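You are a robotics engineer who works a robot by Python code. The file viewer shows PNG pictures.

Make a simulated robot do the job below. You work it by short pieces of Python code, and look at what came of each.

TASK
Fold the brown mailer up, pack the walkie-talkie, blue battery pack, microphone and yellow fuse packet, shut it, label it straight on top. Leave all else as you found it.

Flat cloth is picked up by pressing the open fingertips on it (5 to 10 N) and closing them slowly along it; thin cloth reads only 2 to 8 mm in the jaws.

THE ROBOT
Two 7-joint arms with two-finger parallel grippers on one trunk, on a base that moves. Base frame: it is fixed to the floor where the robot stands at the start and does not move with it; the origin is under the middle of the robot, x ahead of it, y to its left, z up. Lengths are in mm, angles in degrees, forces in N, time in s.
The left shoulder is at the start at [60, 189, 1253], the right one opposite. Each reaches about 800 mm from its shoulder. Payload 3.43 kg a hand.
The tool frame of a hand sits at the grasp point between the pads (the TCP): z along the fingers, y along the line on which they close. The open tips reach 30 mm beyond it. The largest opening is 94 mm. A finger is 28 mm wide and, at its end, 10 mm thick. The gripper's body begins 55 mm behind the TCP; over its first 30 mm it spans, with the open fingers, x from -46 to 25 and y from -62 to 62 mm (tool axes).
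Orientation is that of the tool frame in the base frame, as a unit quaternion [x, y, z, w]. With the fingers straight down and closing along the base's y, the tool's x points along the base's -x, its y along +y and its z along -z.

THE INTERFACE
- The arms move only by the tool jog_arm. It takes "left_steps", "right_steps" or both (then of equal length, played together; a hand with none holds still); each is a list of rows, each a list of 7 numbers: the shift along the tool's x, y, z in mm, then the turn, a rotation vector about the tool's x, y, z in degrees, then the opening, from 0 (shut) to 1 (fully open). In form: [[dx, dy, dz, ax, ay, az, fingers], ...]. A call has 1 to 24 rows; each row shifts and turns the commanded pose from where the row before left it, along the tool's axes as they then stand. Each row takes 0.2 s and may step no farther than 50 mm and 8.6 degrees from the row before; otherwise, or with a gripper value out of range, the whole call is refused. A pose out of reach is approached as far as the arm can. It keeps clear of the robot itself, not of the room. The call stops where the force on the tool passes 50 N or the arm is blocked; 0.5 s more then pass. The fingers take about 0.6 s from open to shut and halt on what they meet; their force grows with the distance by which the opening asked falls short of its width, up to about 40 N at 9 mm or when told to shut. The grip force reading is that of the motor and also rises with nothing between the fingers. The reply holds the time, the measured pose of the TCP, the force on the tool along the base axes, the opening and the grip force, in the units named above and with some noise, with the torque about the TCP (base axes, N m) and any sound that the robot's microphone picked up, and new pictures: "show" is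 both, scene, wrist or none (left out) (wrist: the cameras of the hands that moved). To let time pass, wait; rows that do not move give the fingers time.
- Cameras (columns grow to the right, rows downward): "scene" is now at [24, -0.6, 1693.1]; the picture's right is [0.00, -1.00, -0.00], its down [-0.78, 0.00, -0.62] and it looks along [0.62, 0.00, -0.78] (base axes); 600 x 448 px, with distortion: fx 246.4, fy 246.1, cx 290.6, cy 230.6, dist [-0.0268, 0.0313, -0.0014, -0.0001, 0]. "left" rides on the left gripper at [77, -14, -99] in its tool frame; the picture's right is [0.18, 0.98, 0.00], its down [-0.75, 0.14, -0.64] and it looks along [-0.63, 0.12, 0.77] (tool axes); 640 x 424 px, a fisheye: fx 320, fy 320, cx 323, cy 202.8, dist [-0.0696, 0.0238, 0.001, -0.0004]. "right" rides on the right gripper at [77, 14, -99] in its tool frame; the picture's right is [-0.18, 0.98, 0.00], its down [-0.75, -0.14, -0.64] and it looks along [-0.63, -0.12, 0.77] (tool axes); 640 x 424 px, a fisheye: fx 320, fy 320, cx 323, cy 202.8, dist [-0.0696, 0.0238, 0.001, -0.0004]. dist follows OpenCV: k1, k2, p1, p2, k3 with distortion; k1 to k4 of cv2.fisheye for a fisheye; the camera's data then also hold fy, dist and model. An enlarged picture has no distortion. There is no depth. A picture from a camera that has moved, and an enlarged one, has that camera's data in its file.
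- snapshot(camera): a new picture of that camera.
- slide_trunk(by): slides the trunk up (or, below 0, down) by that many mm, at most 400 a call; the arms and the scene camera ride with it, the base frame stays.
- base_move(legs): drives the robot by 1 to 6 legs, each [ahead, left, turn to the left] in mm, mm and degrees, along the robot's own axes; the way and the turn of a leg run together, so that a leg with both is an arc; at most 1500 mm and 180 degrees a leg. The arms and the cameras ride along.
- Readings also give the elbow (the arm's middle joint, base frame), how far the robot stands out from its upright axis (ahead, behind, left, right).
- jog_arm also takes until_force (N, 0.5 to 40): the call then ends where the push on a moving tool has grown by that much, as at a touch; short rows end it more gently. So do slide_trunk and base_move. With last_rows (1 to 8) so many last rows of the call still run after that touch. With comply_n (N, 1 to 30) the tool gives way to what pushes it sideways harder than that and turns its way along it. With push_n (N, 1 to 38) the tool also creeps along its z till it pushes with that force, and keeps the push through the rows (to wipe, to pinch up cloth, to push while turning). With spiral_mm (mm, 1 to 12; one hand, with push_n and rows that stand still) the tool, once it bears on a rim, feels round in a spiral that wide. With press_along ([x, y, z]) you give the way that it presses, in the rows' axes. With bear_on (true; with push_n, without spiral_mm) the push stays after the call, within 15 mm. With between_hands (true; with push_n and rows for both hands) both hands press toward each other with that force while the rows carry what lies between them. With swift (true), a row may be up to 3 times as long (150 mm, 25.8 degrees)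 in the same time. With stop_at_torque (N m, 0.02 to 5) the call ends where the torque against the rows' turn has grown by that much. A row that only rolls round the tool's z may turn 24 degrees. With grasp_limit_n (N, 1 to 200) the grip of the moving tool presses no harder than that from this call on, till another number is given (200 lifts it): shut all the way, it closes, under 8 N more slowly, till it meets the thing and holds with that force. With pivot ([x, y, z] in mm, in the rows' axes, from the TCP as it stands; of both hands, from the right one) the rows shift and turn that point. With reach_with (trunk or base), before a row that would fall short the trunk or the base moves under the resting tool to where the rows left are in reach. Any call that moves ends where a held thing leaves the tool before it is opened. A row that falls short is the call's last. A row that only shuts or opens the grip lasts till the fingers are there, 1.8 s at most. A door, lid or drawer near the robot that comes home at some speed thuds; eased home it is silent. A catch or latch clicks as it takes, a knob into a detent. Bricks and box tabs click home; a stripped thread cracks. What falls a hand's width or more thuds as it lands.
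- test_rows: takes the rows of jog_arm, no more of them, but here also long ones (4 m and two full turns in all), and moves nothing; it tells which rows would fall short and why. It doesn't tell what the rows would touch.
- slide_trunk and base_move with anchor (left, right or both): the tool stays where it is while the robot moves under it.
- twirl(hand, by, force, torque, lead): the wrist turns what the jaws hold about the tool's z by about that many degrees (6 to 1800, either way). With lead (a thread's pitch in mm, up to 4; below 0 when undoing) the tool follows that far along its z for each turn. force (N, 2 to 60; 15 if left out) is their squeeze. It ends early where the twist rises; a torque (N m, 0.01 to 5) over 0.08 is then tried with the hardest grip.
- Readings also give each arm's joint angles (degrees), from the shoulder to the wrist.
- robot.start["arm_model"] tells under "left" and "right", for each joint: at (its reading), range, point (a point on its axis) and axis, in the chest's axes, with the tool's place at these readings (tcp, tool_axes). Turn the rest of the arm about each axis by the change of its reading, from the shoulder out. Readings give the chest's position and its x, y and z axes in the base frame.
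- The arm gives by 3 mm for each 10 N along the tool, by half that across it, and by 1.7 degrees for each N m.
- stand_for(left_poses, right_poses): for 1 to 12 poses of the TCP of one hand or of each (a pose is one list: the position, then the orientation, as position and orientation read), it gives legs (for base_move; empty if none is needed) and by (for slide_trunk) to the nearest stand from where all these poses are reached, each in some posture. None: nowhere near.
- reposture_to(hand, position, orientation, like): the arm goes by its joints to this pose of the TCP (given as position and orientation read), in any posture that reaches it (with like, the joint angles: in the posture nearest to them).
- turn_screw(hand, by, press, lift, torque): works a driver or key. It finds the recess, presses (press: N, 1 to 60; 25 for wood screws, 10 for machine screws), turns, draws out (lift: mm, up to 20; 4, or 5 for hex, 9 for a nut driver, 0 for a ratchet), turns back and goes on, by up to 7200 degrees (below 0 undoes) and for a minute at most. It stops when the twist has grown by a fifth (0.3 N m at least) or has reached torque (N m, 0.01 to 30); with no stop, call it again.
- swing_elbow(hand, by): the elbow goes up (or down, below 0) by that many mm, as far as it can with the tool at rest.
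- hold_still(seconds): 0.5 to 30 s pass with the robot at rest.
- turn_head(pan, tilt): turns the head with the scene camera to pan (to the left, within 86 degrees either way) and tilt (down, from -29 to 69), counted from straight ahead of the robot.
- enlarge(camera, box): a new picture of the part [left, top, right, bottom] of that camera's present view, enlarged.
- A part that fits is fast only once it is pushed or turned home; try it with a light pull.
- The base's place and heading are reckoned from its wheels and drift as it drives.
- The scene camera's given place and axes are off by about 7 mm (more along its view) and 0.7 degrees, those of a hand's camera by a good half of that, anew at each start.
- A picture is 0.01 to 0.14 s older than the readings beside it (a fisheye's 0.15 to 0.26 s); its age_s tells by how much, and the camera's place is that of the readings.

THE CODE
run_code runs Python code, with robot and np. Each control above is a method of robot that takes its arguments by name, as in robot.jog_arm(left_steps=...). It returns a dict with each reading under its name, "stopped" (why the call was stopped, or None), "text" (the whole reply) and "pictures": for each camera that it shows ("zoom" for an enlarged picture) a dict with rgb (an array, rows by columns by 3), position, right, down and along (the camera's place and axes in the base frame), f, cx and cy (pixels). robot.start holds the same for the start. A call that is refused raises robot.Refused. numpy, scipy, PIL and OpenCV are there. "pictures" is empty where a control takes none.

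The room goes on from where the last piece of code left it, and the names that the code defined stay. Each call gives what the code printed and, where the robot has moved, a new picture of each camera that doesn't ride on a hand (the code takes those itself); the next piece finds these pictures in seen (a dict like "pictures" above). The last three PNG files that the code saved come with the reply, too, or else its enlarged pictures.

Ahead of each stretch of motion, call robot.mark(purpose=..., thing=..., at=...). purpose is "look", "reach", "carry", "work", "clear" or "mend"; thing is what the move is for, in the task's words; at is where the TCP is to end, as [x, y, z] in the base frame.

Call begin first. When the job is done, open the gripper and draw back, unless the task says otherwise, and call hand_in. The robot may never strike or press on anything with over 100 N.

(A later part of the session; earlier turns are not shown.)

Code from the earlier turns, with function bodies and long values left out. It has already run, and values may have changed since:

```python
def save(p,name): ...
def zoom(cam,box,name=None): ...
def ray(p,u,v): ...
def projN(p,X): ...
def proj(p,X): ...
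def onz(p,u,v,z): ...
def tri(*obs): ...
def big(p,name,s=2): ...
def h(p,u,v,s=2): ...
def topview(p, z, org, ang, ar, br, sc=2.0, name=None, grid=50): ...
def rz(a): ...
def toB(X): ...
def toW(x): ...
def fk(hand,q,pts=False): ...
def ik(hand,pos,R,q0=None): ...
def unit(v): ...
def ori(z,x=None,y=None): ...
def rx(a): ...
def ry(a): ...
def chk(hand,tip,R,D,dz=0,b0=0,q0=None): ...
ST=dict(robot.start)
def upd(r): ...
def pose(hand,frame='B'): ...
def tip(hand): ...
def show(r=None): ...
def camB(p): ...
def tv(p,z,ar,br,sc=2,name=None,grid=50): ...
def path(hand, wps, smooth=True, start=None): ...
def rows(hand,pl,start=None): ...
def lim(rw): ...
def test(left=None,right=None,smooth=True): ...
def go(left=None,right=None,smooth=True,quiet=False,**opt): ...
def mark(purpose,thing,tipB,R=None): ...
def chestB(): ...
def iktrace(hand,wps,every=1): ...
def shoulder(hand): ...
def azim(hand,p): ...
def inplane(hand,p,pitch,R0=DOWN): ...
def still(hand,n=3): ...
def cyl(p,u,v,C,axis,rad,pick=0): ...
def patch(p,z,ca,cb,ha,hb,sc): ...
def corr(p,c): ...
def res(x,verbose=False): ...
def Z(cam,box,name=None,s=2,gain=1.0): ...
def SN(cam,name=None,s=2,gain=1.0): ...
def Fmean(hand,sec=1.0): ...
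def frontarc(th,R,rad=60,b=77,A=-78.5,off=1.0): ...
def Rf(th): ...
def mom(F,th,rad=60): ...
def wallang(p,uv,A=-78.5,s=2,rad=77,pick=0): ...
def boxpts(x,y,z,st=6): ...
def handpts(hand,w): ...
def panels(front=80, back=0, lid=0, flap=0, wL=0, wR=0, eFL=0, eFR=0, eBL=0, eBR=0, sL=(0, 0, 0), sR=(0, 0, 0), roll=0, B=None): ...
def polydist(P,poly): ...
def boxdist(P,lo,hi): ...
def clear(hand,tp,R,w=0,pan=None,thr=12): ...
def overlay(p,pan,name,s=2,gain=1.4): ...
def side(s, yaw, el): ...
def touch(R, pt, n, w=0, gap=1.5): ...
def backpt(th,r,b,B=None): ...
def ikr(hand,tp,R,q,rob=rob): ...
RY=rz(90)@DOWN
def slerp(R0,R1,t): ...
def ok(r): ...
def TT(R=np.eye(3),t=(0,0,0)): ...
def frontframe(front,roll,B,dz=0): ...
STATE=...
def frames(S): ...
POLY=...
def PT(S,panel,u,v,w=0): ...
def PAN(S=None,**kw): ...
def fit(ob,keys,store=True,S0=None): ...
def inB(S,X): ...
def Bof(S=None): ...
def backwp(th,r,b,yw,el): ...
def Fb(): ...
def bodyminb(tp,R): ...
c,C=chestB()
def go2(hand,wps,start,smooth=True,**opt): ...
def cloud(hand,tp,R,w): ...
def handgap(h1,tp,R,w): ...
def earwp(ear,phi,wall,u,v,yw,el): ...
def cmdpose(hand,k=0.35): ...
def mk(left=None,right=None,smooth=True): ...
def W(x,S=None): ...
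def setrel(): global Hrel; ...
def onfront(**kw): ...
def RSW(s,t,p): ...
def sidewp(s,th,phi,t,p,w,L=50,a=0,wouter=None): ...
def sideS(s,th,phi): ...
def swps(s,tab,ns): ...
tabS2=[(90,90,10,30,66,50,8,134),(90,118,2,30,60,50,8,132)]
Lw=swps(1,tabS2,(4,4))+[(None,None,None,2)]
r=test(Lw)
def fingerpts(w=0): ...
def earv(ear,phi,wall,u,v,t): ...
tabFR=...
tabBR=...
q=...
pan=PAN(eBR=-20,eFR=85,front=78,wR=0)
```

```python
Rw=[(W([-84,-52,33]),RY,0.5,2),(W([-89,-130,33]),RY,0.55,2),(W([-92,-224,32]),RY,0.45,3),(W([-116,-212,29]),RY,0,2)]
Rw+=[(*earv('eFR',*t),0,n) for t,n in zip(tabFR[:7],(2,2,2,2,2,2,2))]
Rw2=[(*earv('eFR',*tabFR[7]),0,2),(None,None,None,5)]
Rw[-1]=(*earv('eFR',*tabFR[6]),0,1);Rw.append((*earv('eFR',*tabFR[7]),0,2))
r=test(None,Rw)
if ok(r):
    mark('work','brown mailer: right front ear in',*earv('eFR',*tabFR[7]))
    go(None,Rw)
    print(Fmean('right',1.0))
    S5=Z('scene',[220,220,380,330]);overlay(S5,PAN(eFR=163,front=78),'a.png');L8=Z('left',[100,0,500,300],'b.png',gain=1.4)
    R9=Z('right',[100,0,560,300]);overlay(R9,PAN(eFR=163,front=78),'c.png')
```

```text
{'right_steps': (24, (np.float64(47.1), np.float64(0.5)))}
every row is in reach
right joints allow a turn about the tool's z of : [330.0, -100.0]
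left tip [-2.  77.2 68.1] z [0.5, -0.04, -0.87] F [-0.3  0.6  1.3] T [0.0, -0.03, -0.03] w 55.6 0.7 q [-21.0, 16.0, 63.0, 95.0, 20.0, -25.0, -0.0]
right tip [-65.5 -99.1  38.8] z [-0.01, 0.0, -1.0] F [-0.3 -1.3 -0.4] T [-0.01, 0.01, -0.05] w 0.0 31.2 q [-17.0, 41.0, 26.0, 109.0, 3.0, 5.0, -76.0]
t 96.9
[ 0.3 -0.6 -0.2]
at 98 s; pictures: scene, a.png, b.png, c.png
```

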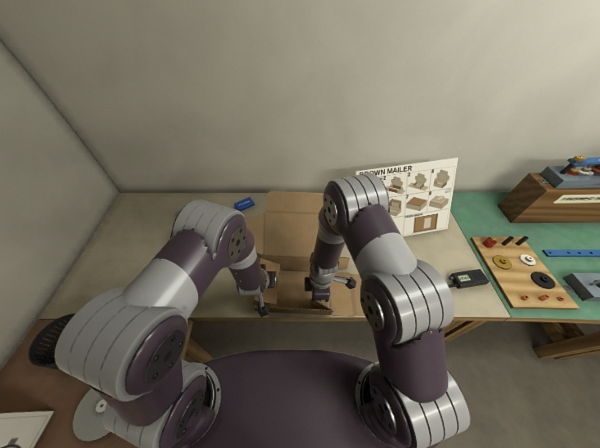

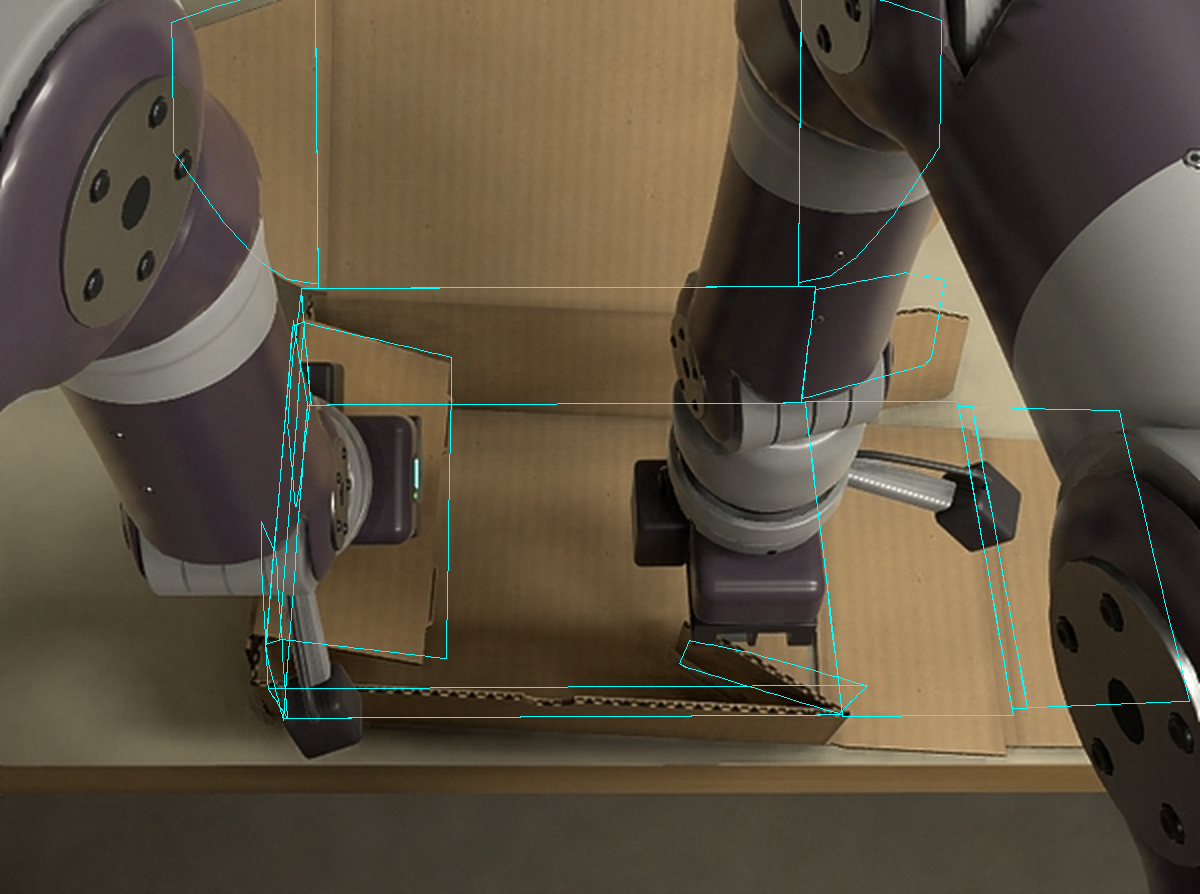

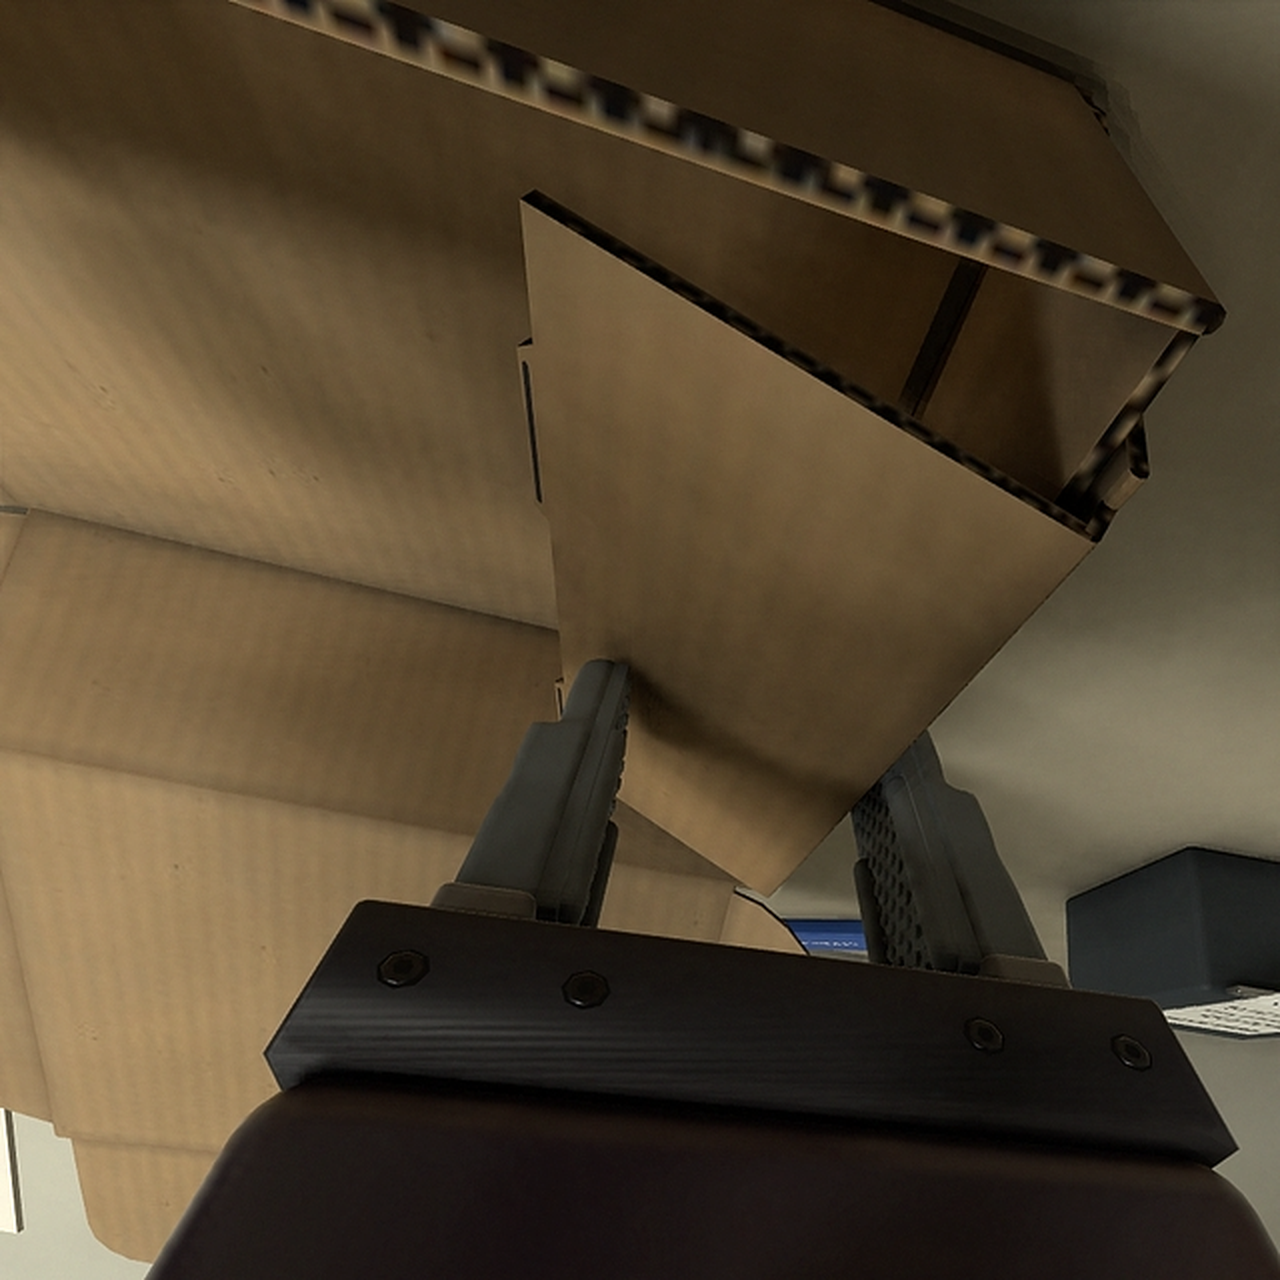

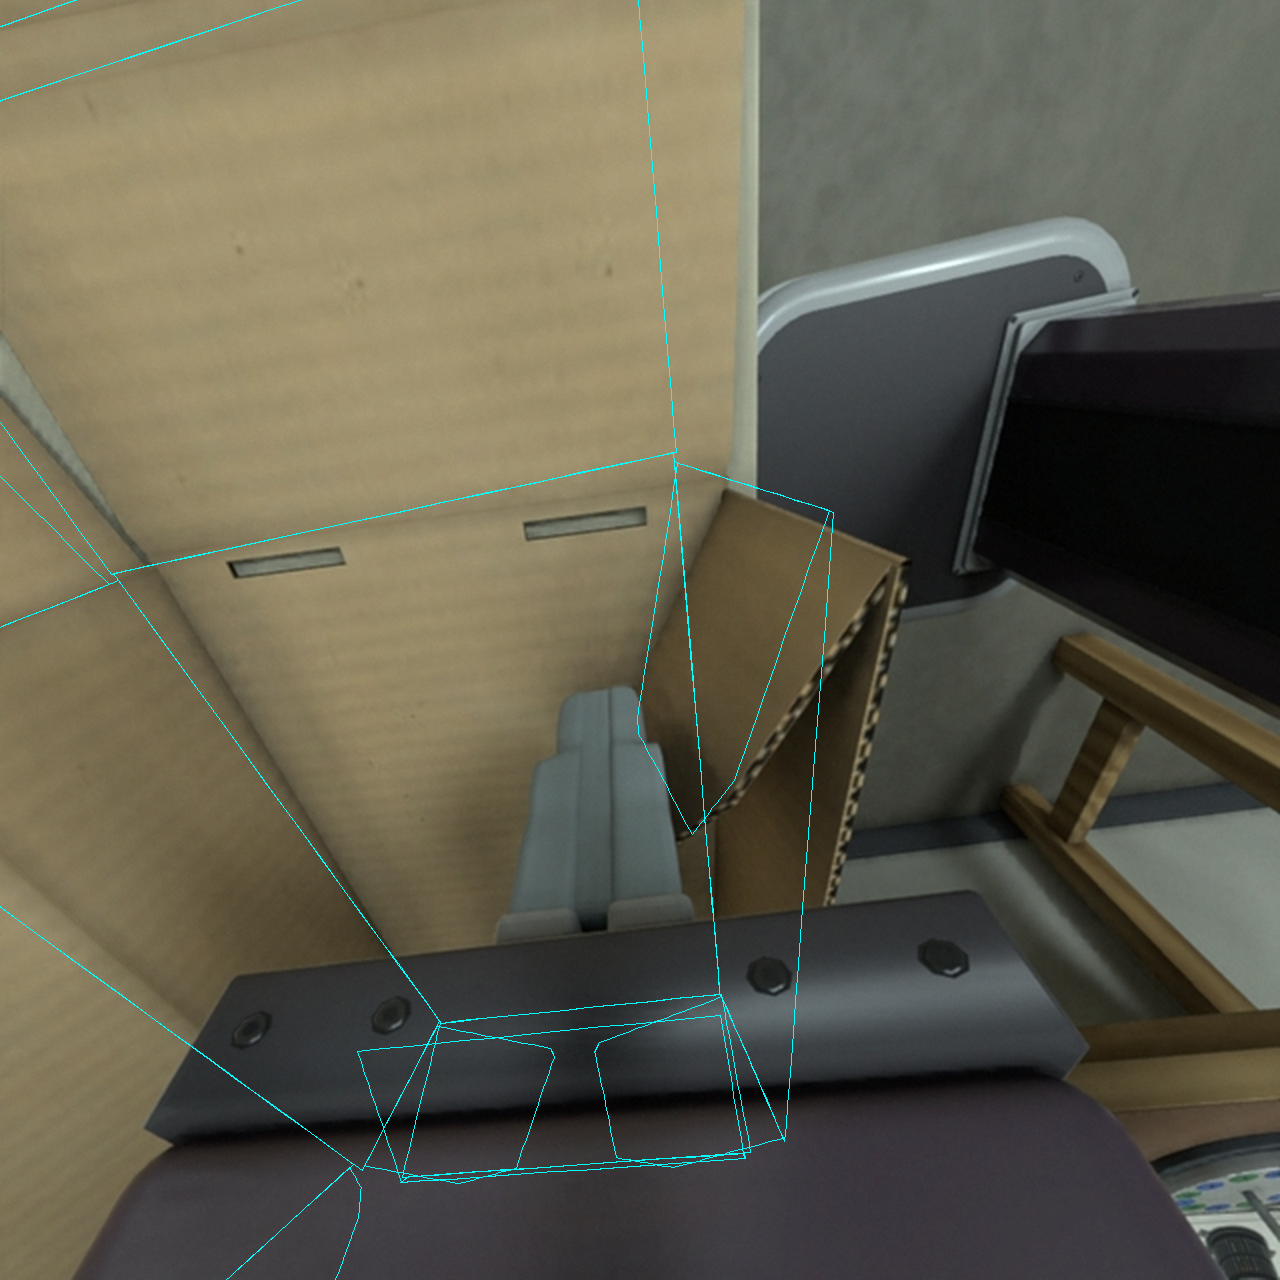

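```python
print(STATE)
show()
```

```text
{'a': -10, 'b': -26.5, 'yaw': 0.016770463673431473, 'pitch': -0.17029324382330502, 'roll': 0.46509490796404024, 'dz': 0, 'front': 90, 'back': 74, 'lid': -30.505198259511264, 'flap': 0, 'wL': 12, 'wR': 0, 'eFL': 83, 'eFR': 0, 'eBL': 89.6544727554566, 'eBR': -20, 'oL': 90, 'rL': 56.0, 'iL': 56.0, 'oR': 0, 'rR': 0, 'iR': 0}
left tip [-2.  77.2 68.1] z [0.5, -0.04, -0.87] F [-0.2  1.   1.6] T [-0.02, 0.02, -0.02] w 55.6 0.3 q [-21.0, 16.0, 63.0, 95.0, 20.0, -25.0, -0.0]
right tip [-65.4 -99.   38.8] z [-0.01, 0.0, -1.0] F [-0.6 -1.2  0.4] T [-0.03, -0.01, 0.03] w 0.0 31.5 q [-17.0, 41.0, 26.0, 109.0, 3.0, 5.0, -76.0]
t 97.9
at 98 s; pictures: none, as the robot has not moved
```

```python
S6=SN('scene','s6.png')
L9=SN('left','l9.png')
R10=SN('right','r10.png')
```

```text
at 98 s; pictures: s6.png, l9.png, r10.png
```

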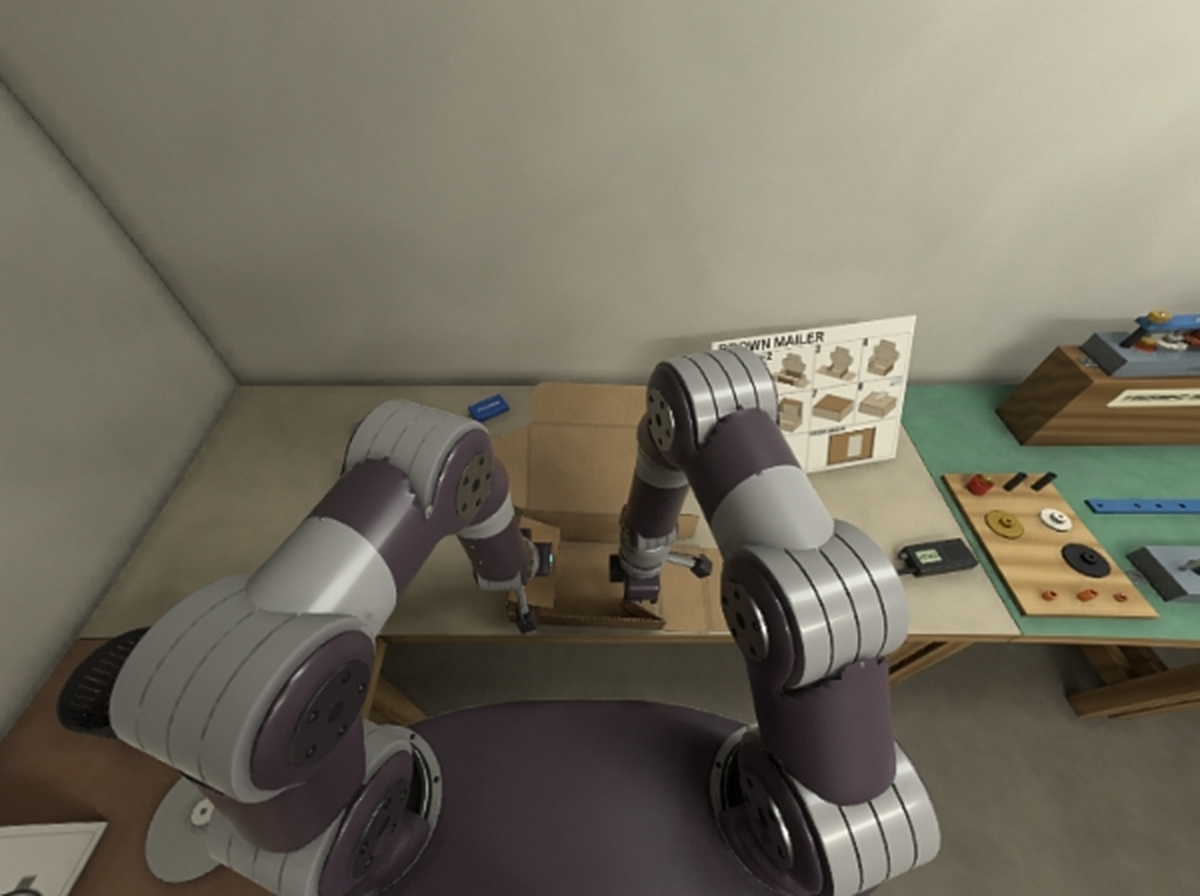

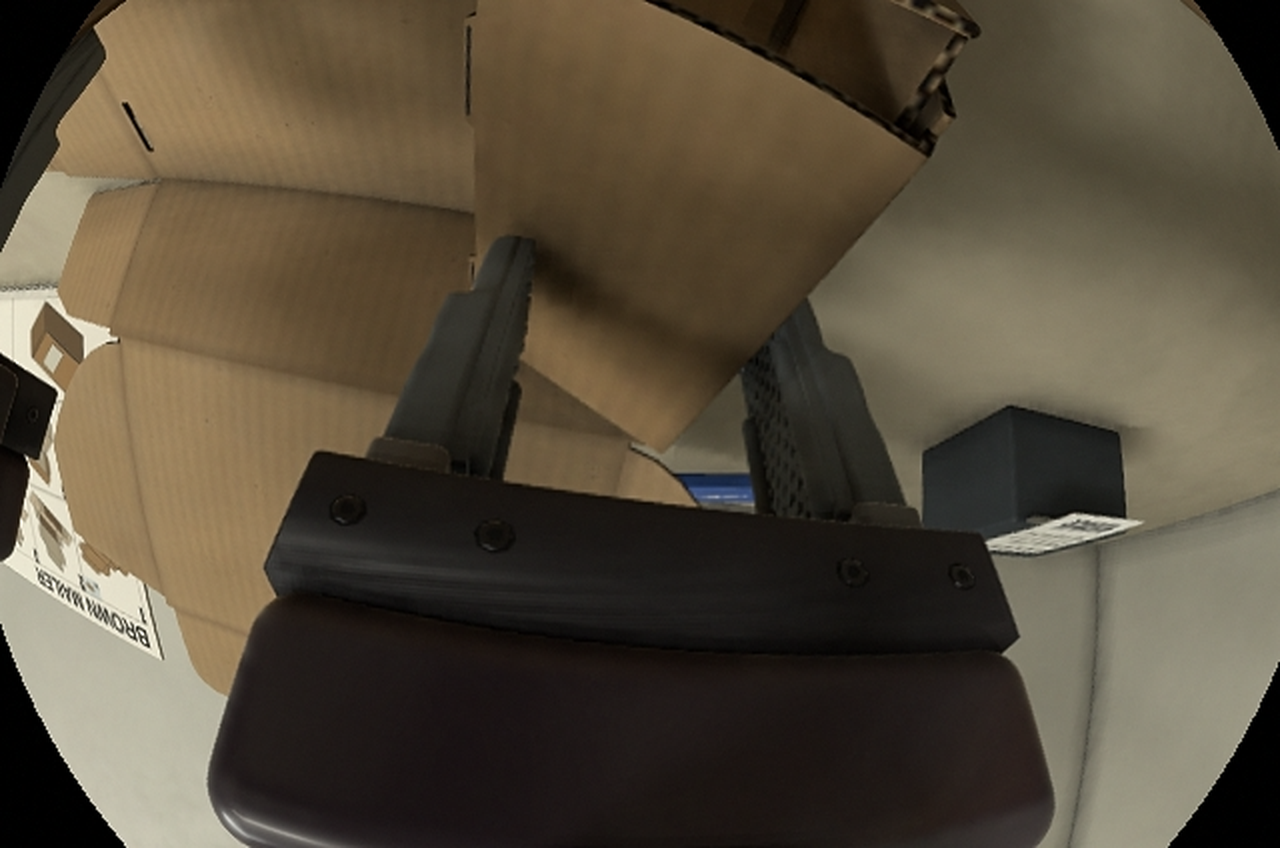

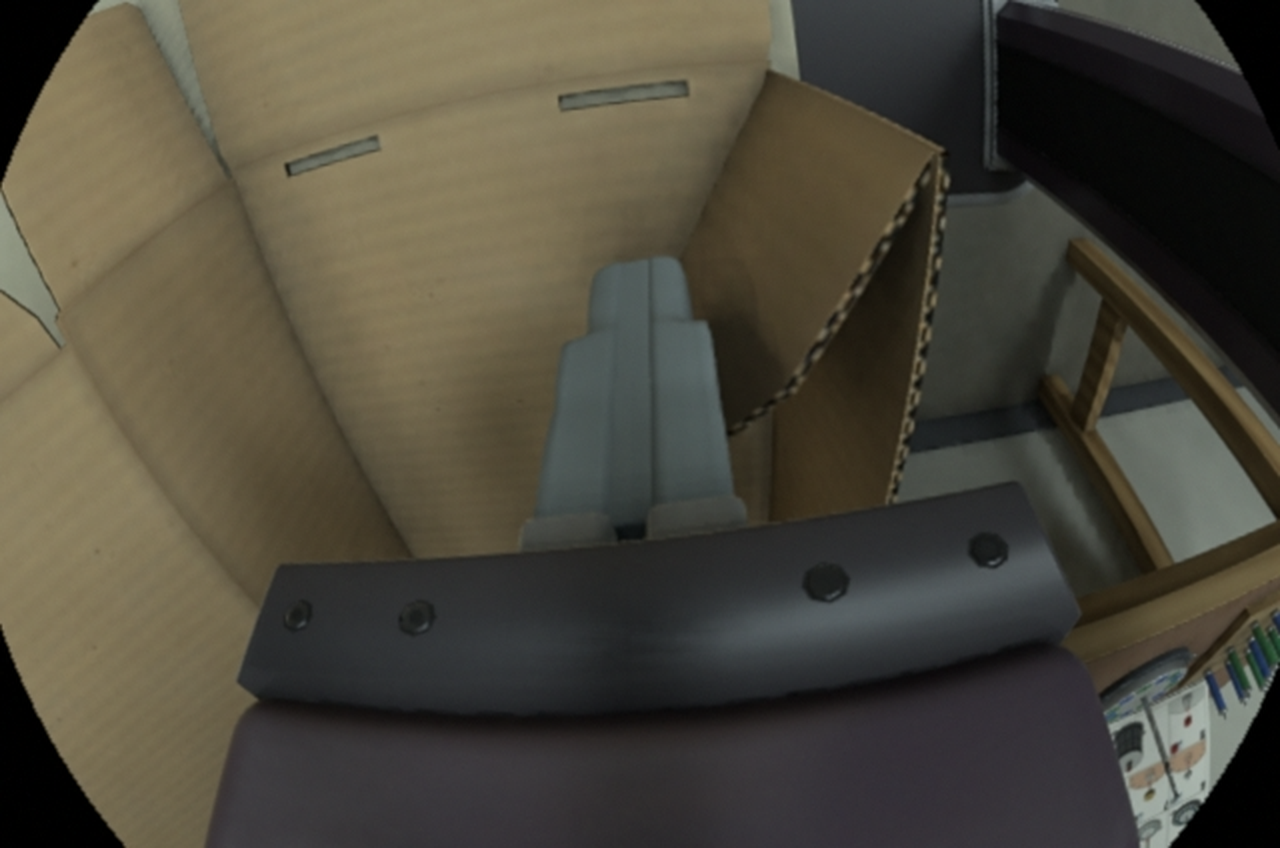

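```python
print({k:np.round(np.array(v),1).tolist() for k,v in POLY.items() if k in('inL','rimL','outL','eFR','eBR','front','back','wR','flap')})
ob=[(R10,(287,170),'base',60,-121.25),(R10,(380,143),'base',26.6,-121.25),(R10,(559,103),'base',-26.6,-121.25),(R10,(689,88),'base',-60,-121.25),
(R10,(944,153),'front',-77.3,-125.5,0),(R10,(62,320),'back',78,-125.5),(R10,(790,392),'eFR',-72,-51,0),
(L9,(125,103),'base',26.6,-121.25),(L9,(152,150),'base',60,-121.25),(L9,(930,155),'inL',-76,0,-1.4),(L9,(662,450),'inL',76,0,-1.4),(L9,(978,32),'front',-77.3,125.5,0),
(L9,(469,24),'inL',-60,79,0),(L9,(469,114),'inL',-26.6,79,0)]
STATE.update(eFR=140,front=75)
fit(ob,['a','b','yaw','front','back','eFR','oL','rL','iL'])
overlay(R10,PAN(),'o1.png');overlay(L9,PAN(),'o2.png')
S7=Z('scene',[220,170,400,330]);overlay(S7,PAN(),'o3.png')
```

```text
{'front': [[0.0, -125.5], [0.0, 125.5], [-77.3, 125.5], [-77.3, -125.5]], 'back': [[0.0, -125.5], [0.0, 125.5], [78.0, 125.5], [78.0, -125.5]], 'flap': [[0.0, -112.0], [0.0, 112.0], [55.0, 112.0], [67.0, 107.0], [71.5, 95.0], [71.5, -95.0], [67.0, -107.0], [55.0, -112.0]], 'outL': [[-82.0, 0.0], [82.0, 0.0], [82.0, 78.5], [-82.0, 78.5]], 'rimL': [[-79, 0], [79, 0], [79, 7], [-79, 7]], 'inL': [[-78.5, 0.0], [78.5, 0.0], [76.0, 75.0], [-76.0, 75.0]], 'eFR': [[-3.0, 0.0], [-3.0, -72.0], [-7.0, -75.5], [-60.0, -75.5], [-72.0, -51.0], [-76.0, 0.0]], 'eBR': [[3.0, 0.0], [3.0, -72.0], [7.0, -75.5], [60.0, -75.5], [72.0, -51.0], [76.0, 0.0]], 'wR': [[2, 0], [5, -15], [14, -28], [35, -46], [68, -68], [130, -68], [153, 0]]}
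{'a': -15.4, 'b': -23.9, 'yaw': -3.4, 'front': 78.9, 'back': 81.8, 'eFR': 150.7, 'oL': 86.3, 'rL': 70.5, 'iL': 45.8} res [1.  0.8 0.6 0.2 0.5 0.8 1.6 0.7 0.7 2.2 1.7 2.2 4.  2.2]
at 98 s; pictures: o1.png, o2.png, o3.png
```

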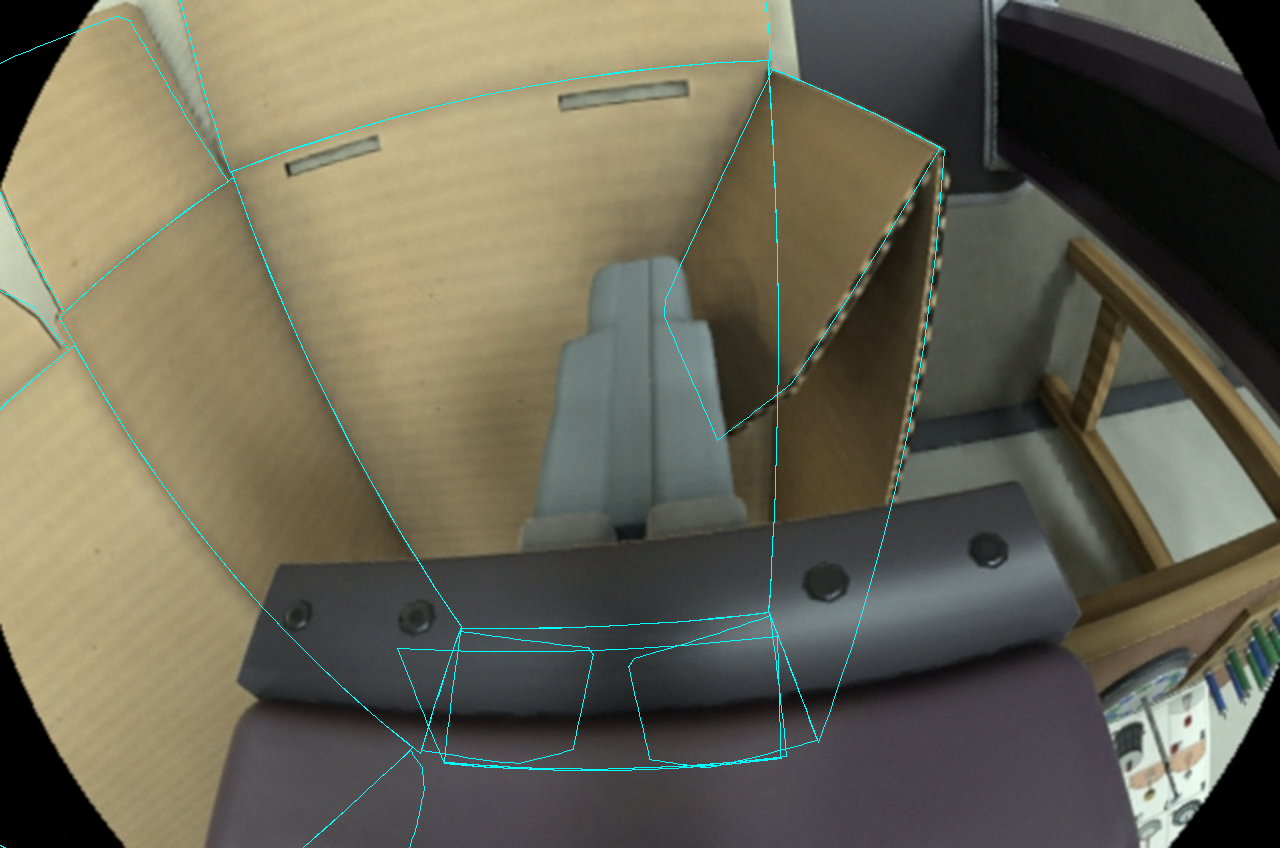

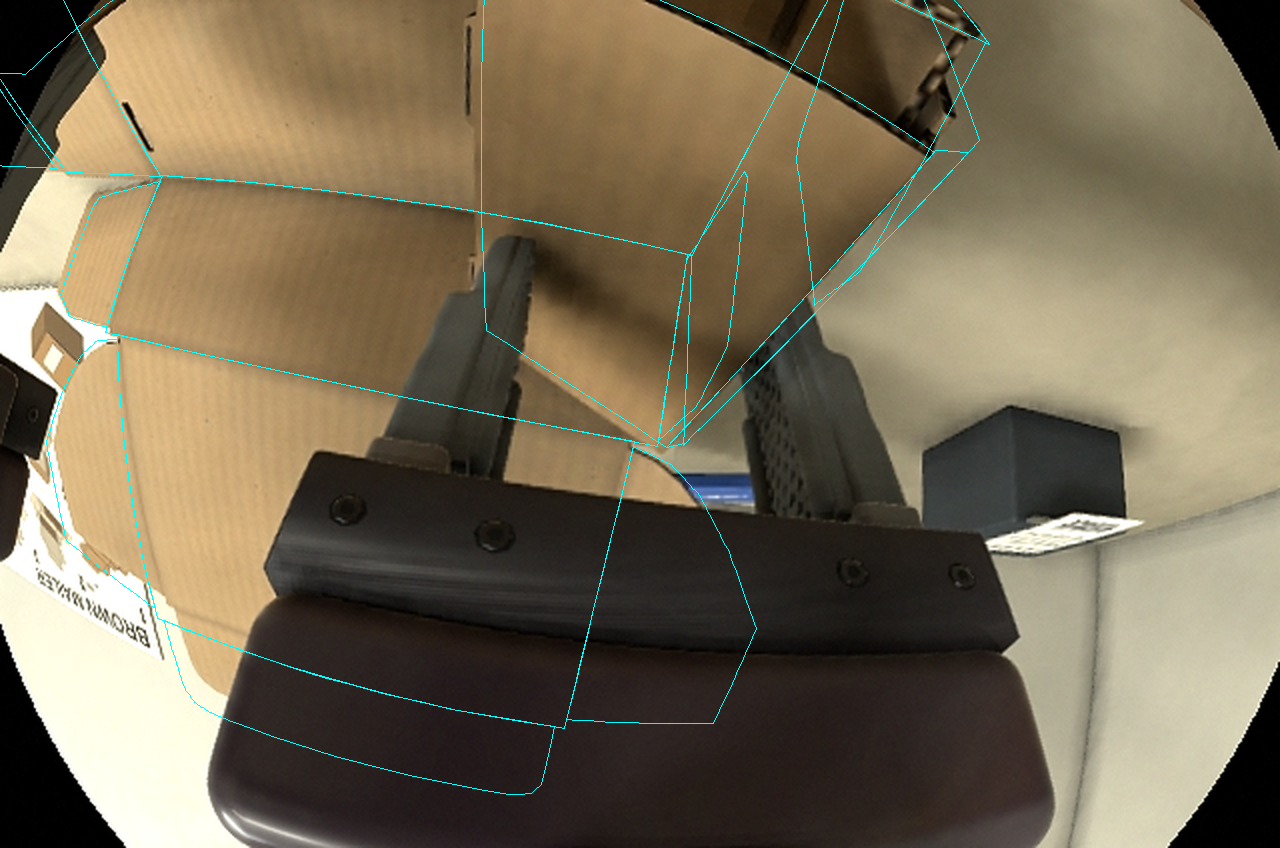

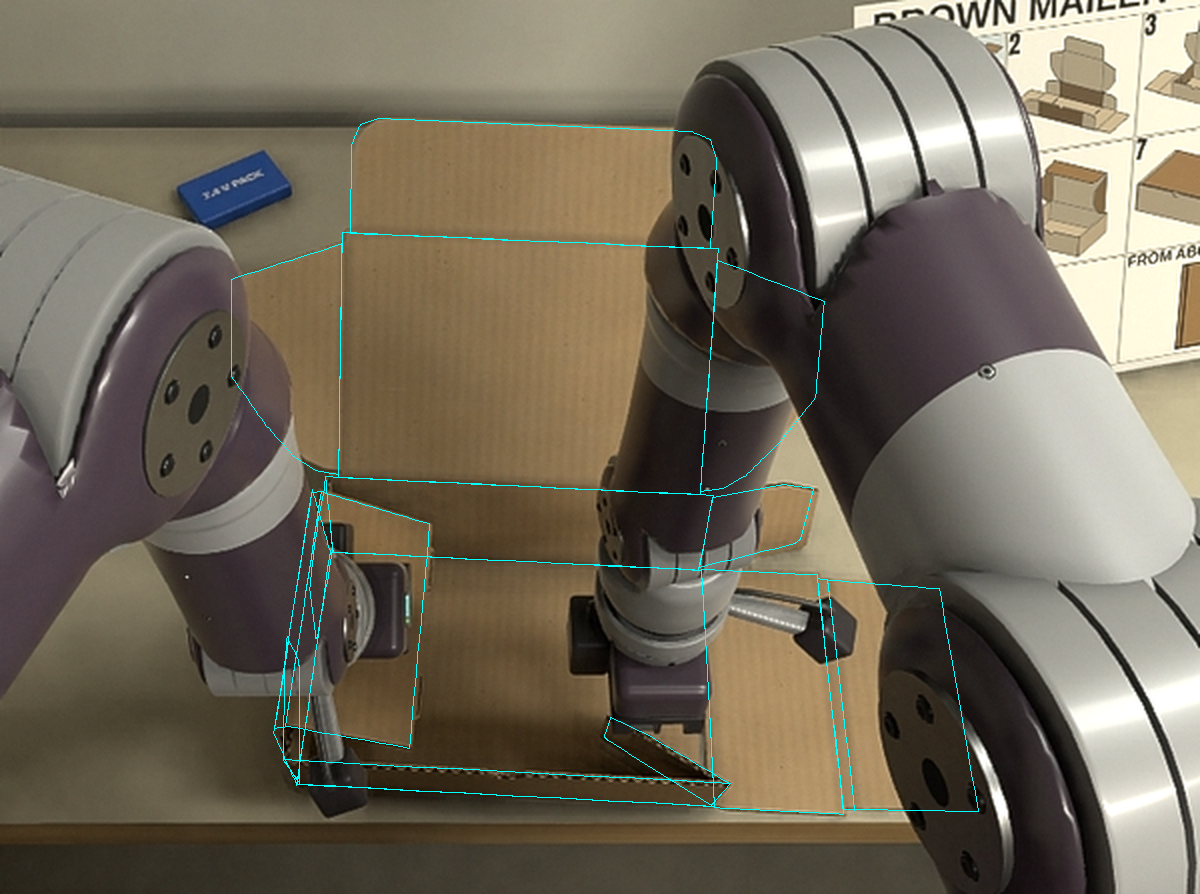

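```python
z1=Z('left',[380,0,520,100],'z1.png',gain=1.8)
z2=Z('left',[270,170,400,260],'z2.png',gain=1.5)
z3=Z('scene',[255,235,310,320],'z3.png',gain=1.6)
```

```text
at 98 s; pictures: z1.png, z2.png, z3.png
```

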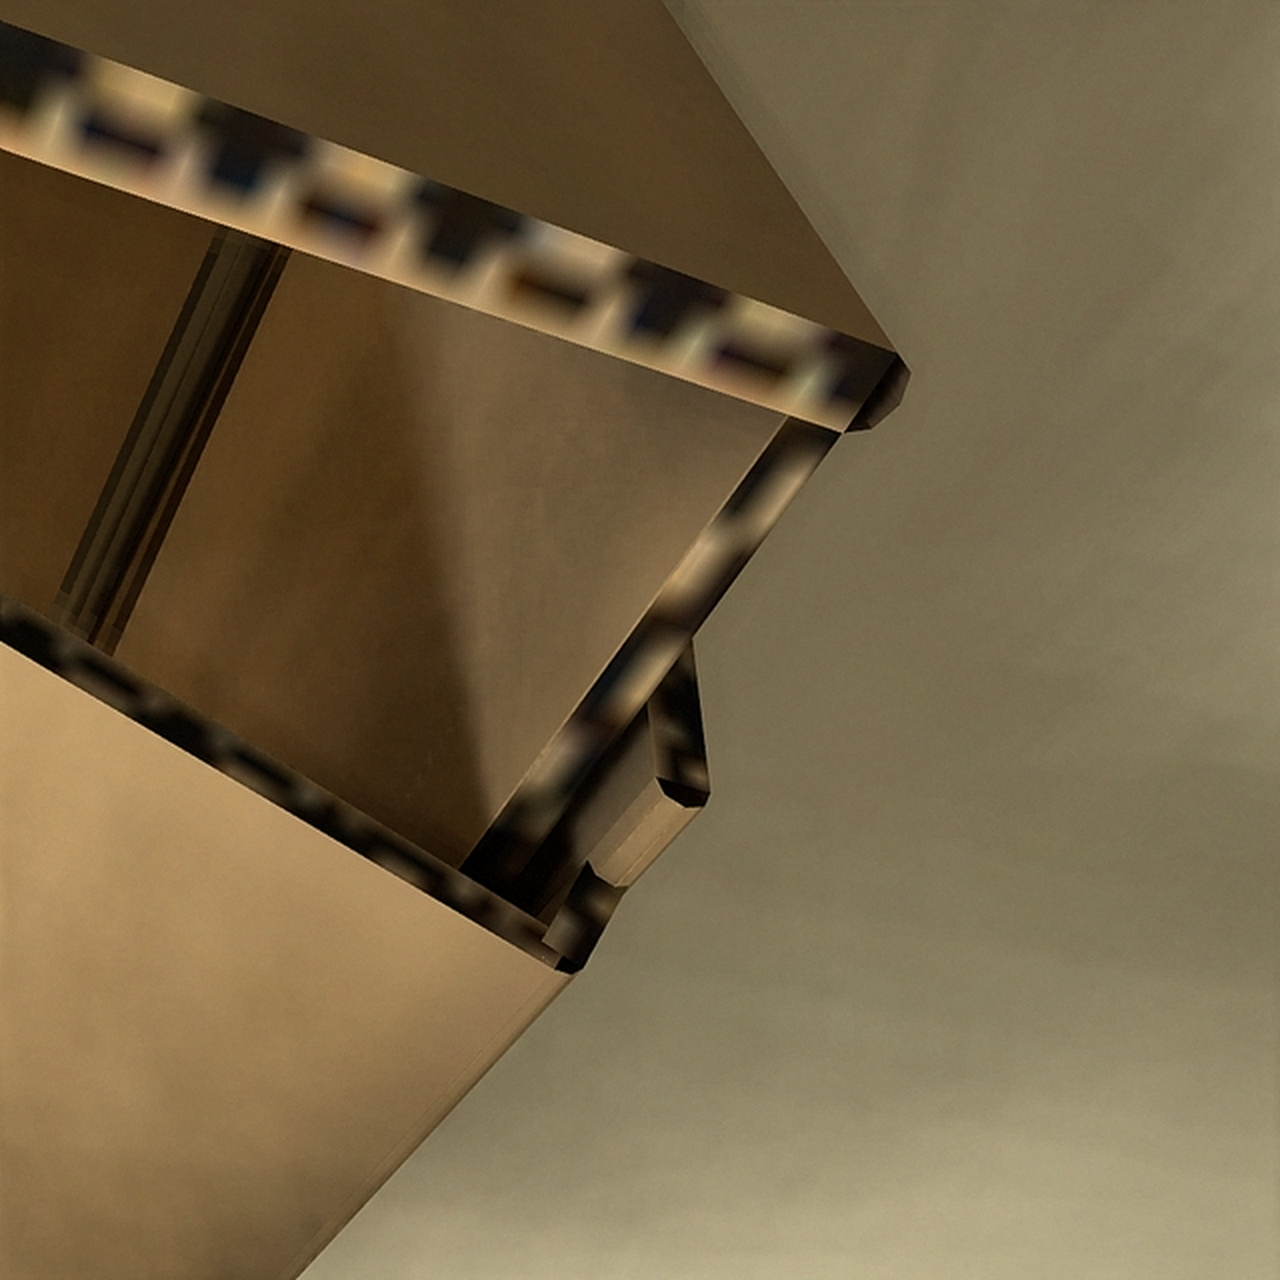

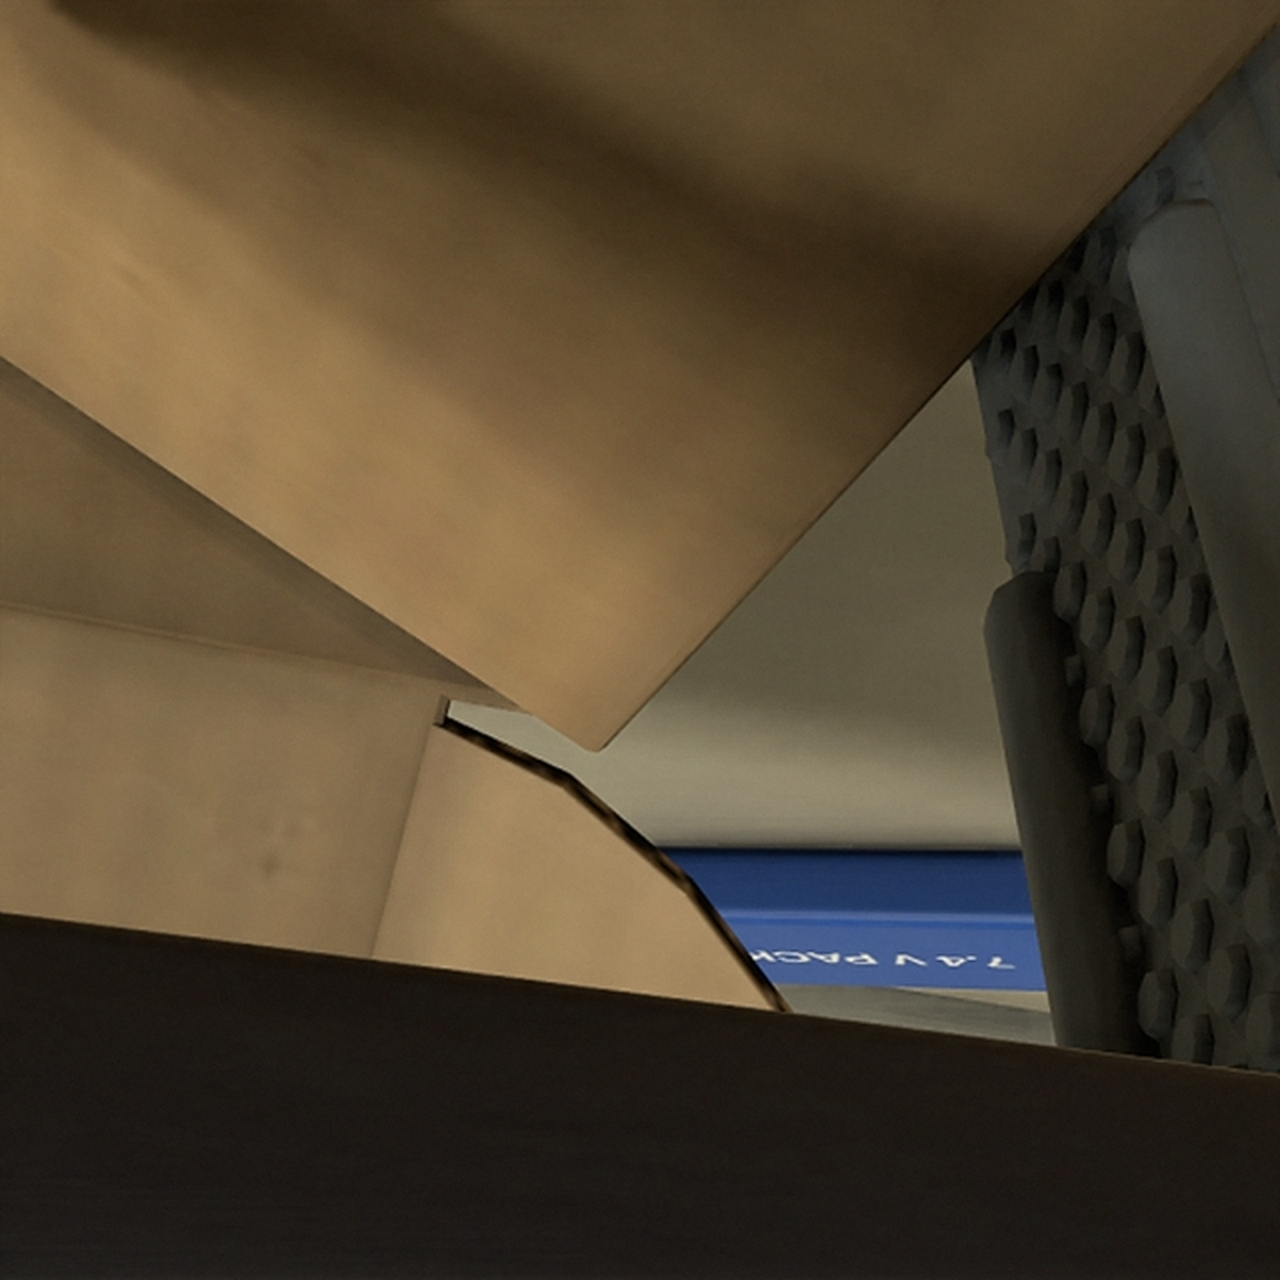

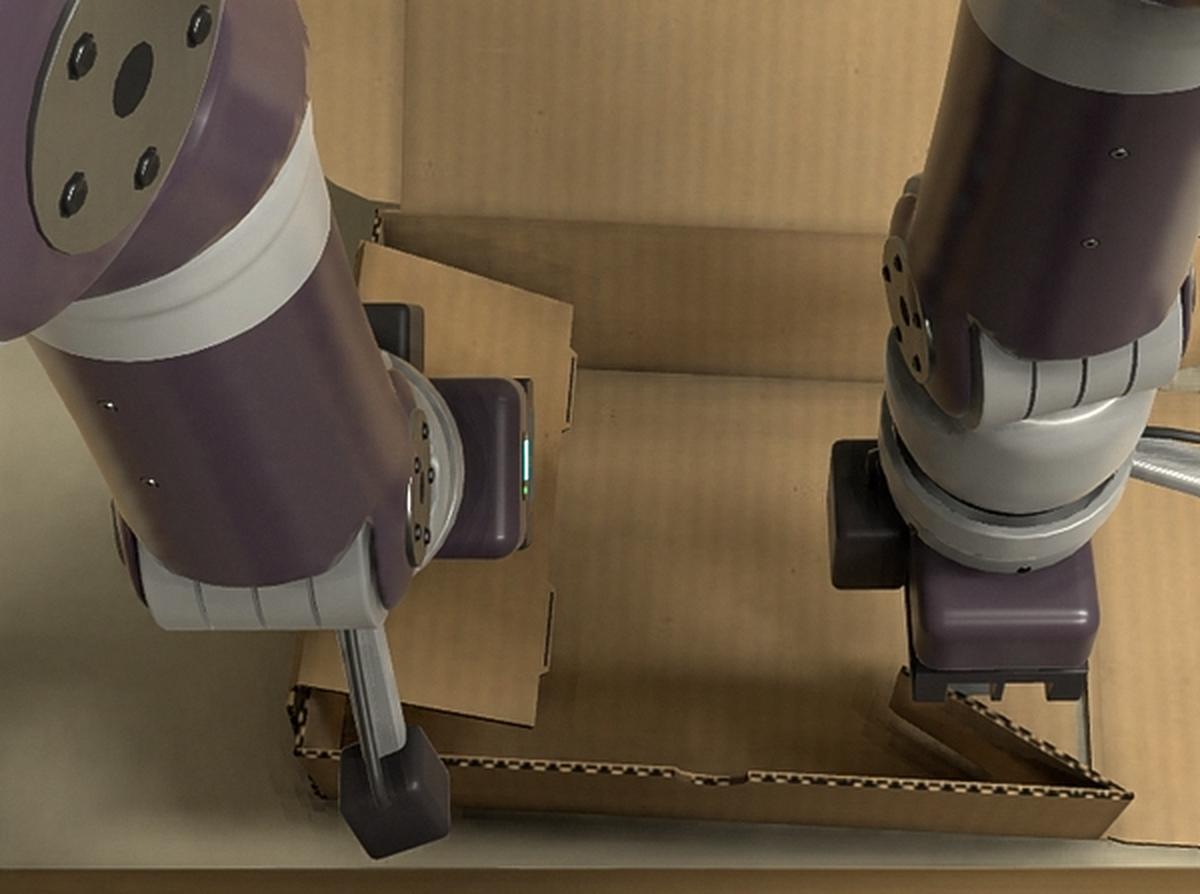

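```python
STATE.update(rL=58,iL=58,oL=90)
print(RY, inB(STATE,tip('left')), inB(STATE,tip('right')))
pan=PAN(eFR=85)
c,C=chestB();q0=np.array(ST['right_joint angles'])
for t,p in [(26,8),(20,15),(15,20),(30,0),(10,25),(20,25)]:
  for w in (0,30):
    R=rz(STATE['yaw'])@ry(-p)@rx(t)@RY
    tp=W((143-w/2,-190,26))
    q,e=ik('right',C.T@(tp-30*R[:,2]-c),C.T@R,q0)
    print(t,p,w,clear('right',tp,R,w,pan,thr=15),np.round(q),round(e,1))
```

```text
[[-0. -1.  0.]
 [-1.  0.  0.]
 [ 0.  0. -1.]] [  7.3 101.7  67.6] [-45.5 -78.   38.3]
26 8 0 {'tip/eBR': 14, 'finger/eBR': 5, 'body/wR': 2} [  16.   61.   22.   67.   47.   38. -144.] 0.0
26 8 30 {'tip/eBR': -1, 'finger/eBR': 0, 'body/wR': 1} [  17.   57.   26.   68.   49.   37. -147.] 0.0
20 15 0 {'tip/eBR': 12, 'finger/eBR': 1, 'body/wR': -1} [  14.   48.   43.   61.   54.   28. -152.] 0.0
20 15 30 {'tip/eBR': -1, 'finger/eBR': 1, 'body/wR': 5} [  14.   43.   50.   60.   56.   28. -154.] 0.0
15 20 0 {'tip/eBR': 11, 'finger/eBR': -1, 'body/wR': -1} [ 12.  65.   1.  98. -85. -18. -14.] 0.0
15 20 30 {'tip/eBR': -1, 'finger/eBR': 1, 'body/wR': 2} [ 12.  63.   3. 101. -76. -18. -23.] 0.0
30 0 0 {'finger/eBR': 9, 'body/wR': 8} [  17.   71.   11.   62.   39.   50. -133.] 0.0
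30 0 30 {'tip/eBR': -1, 'finger/eBR': -1, 'body/wR': 8} [  17.   68.   14.   66.   41.   48. -136.] 0.0
10 25 0 {'tip/eBR': 10, 'finger/eBR': -1, 'body/wR': -1} [  9.  60.  10.  98. -47. -17. -50.] 0.0
10 25 30 {'tip/table': 14, 'tip/eBR': -1, 'finger/eBR': 1, 'finger/wR': 14, 'body/wR': 0} [ 10.  57.  14. 100. -42. -19. -55.] 0.0
20 25 0 {'tip/eBR': 10, 'finger/eBR': -1, 'body/wR': 6} [ 15.  64.   6.  97. -74. -26. -29.] 0.0
20 25 30 {'tip/table': 12, 'tip/eBR': -1, 'finger/eBR': 4, 'body/wR': 9} [ 15.  62.   9.  99. -69. -26. -35.] 0.0
at 98 s; pictures: none, as the robot has not moved
```

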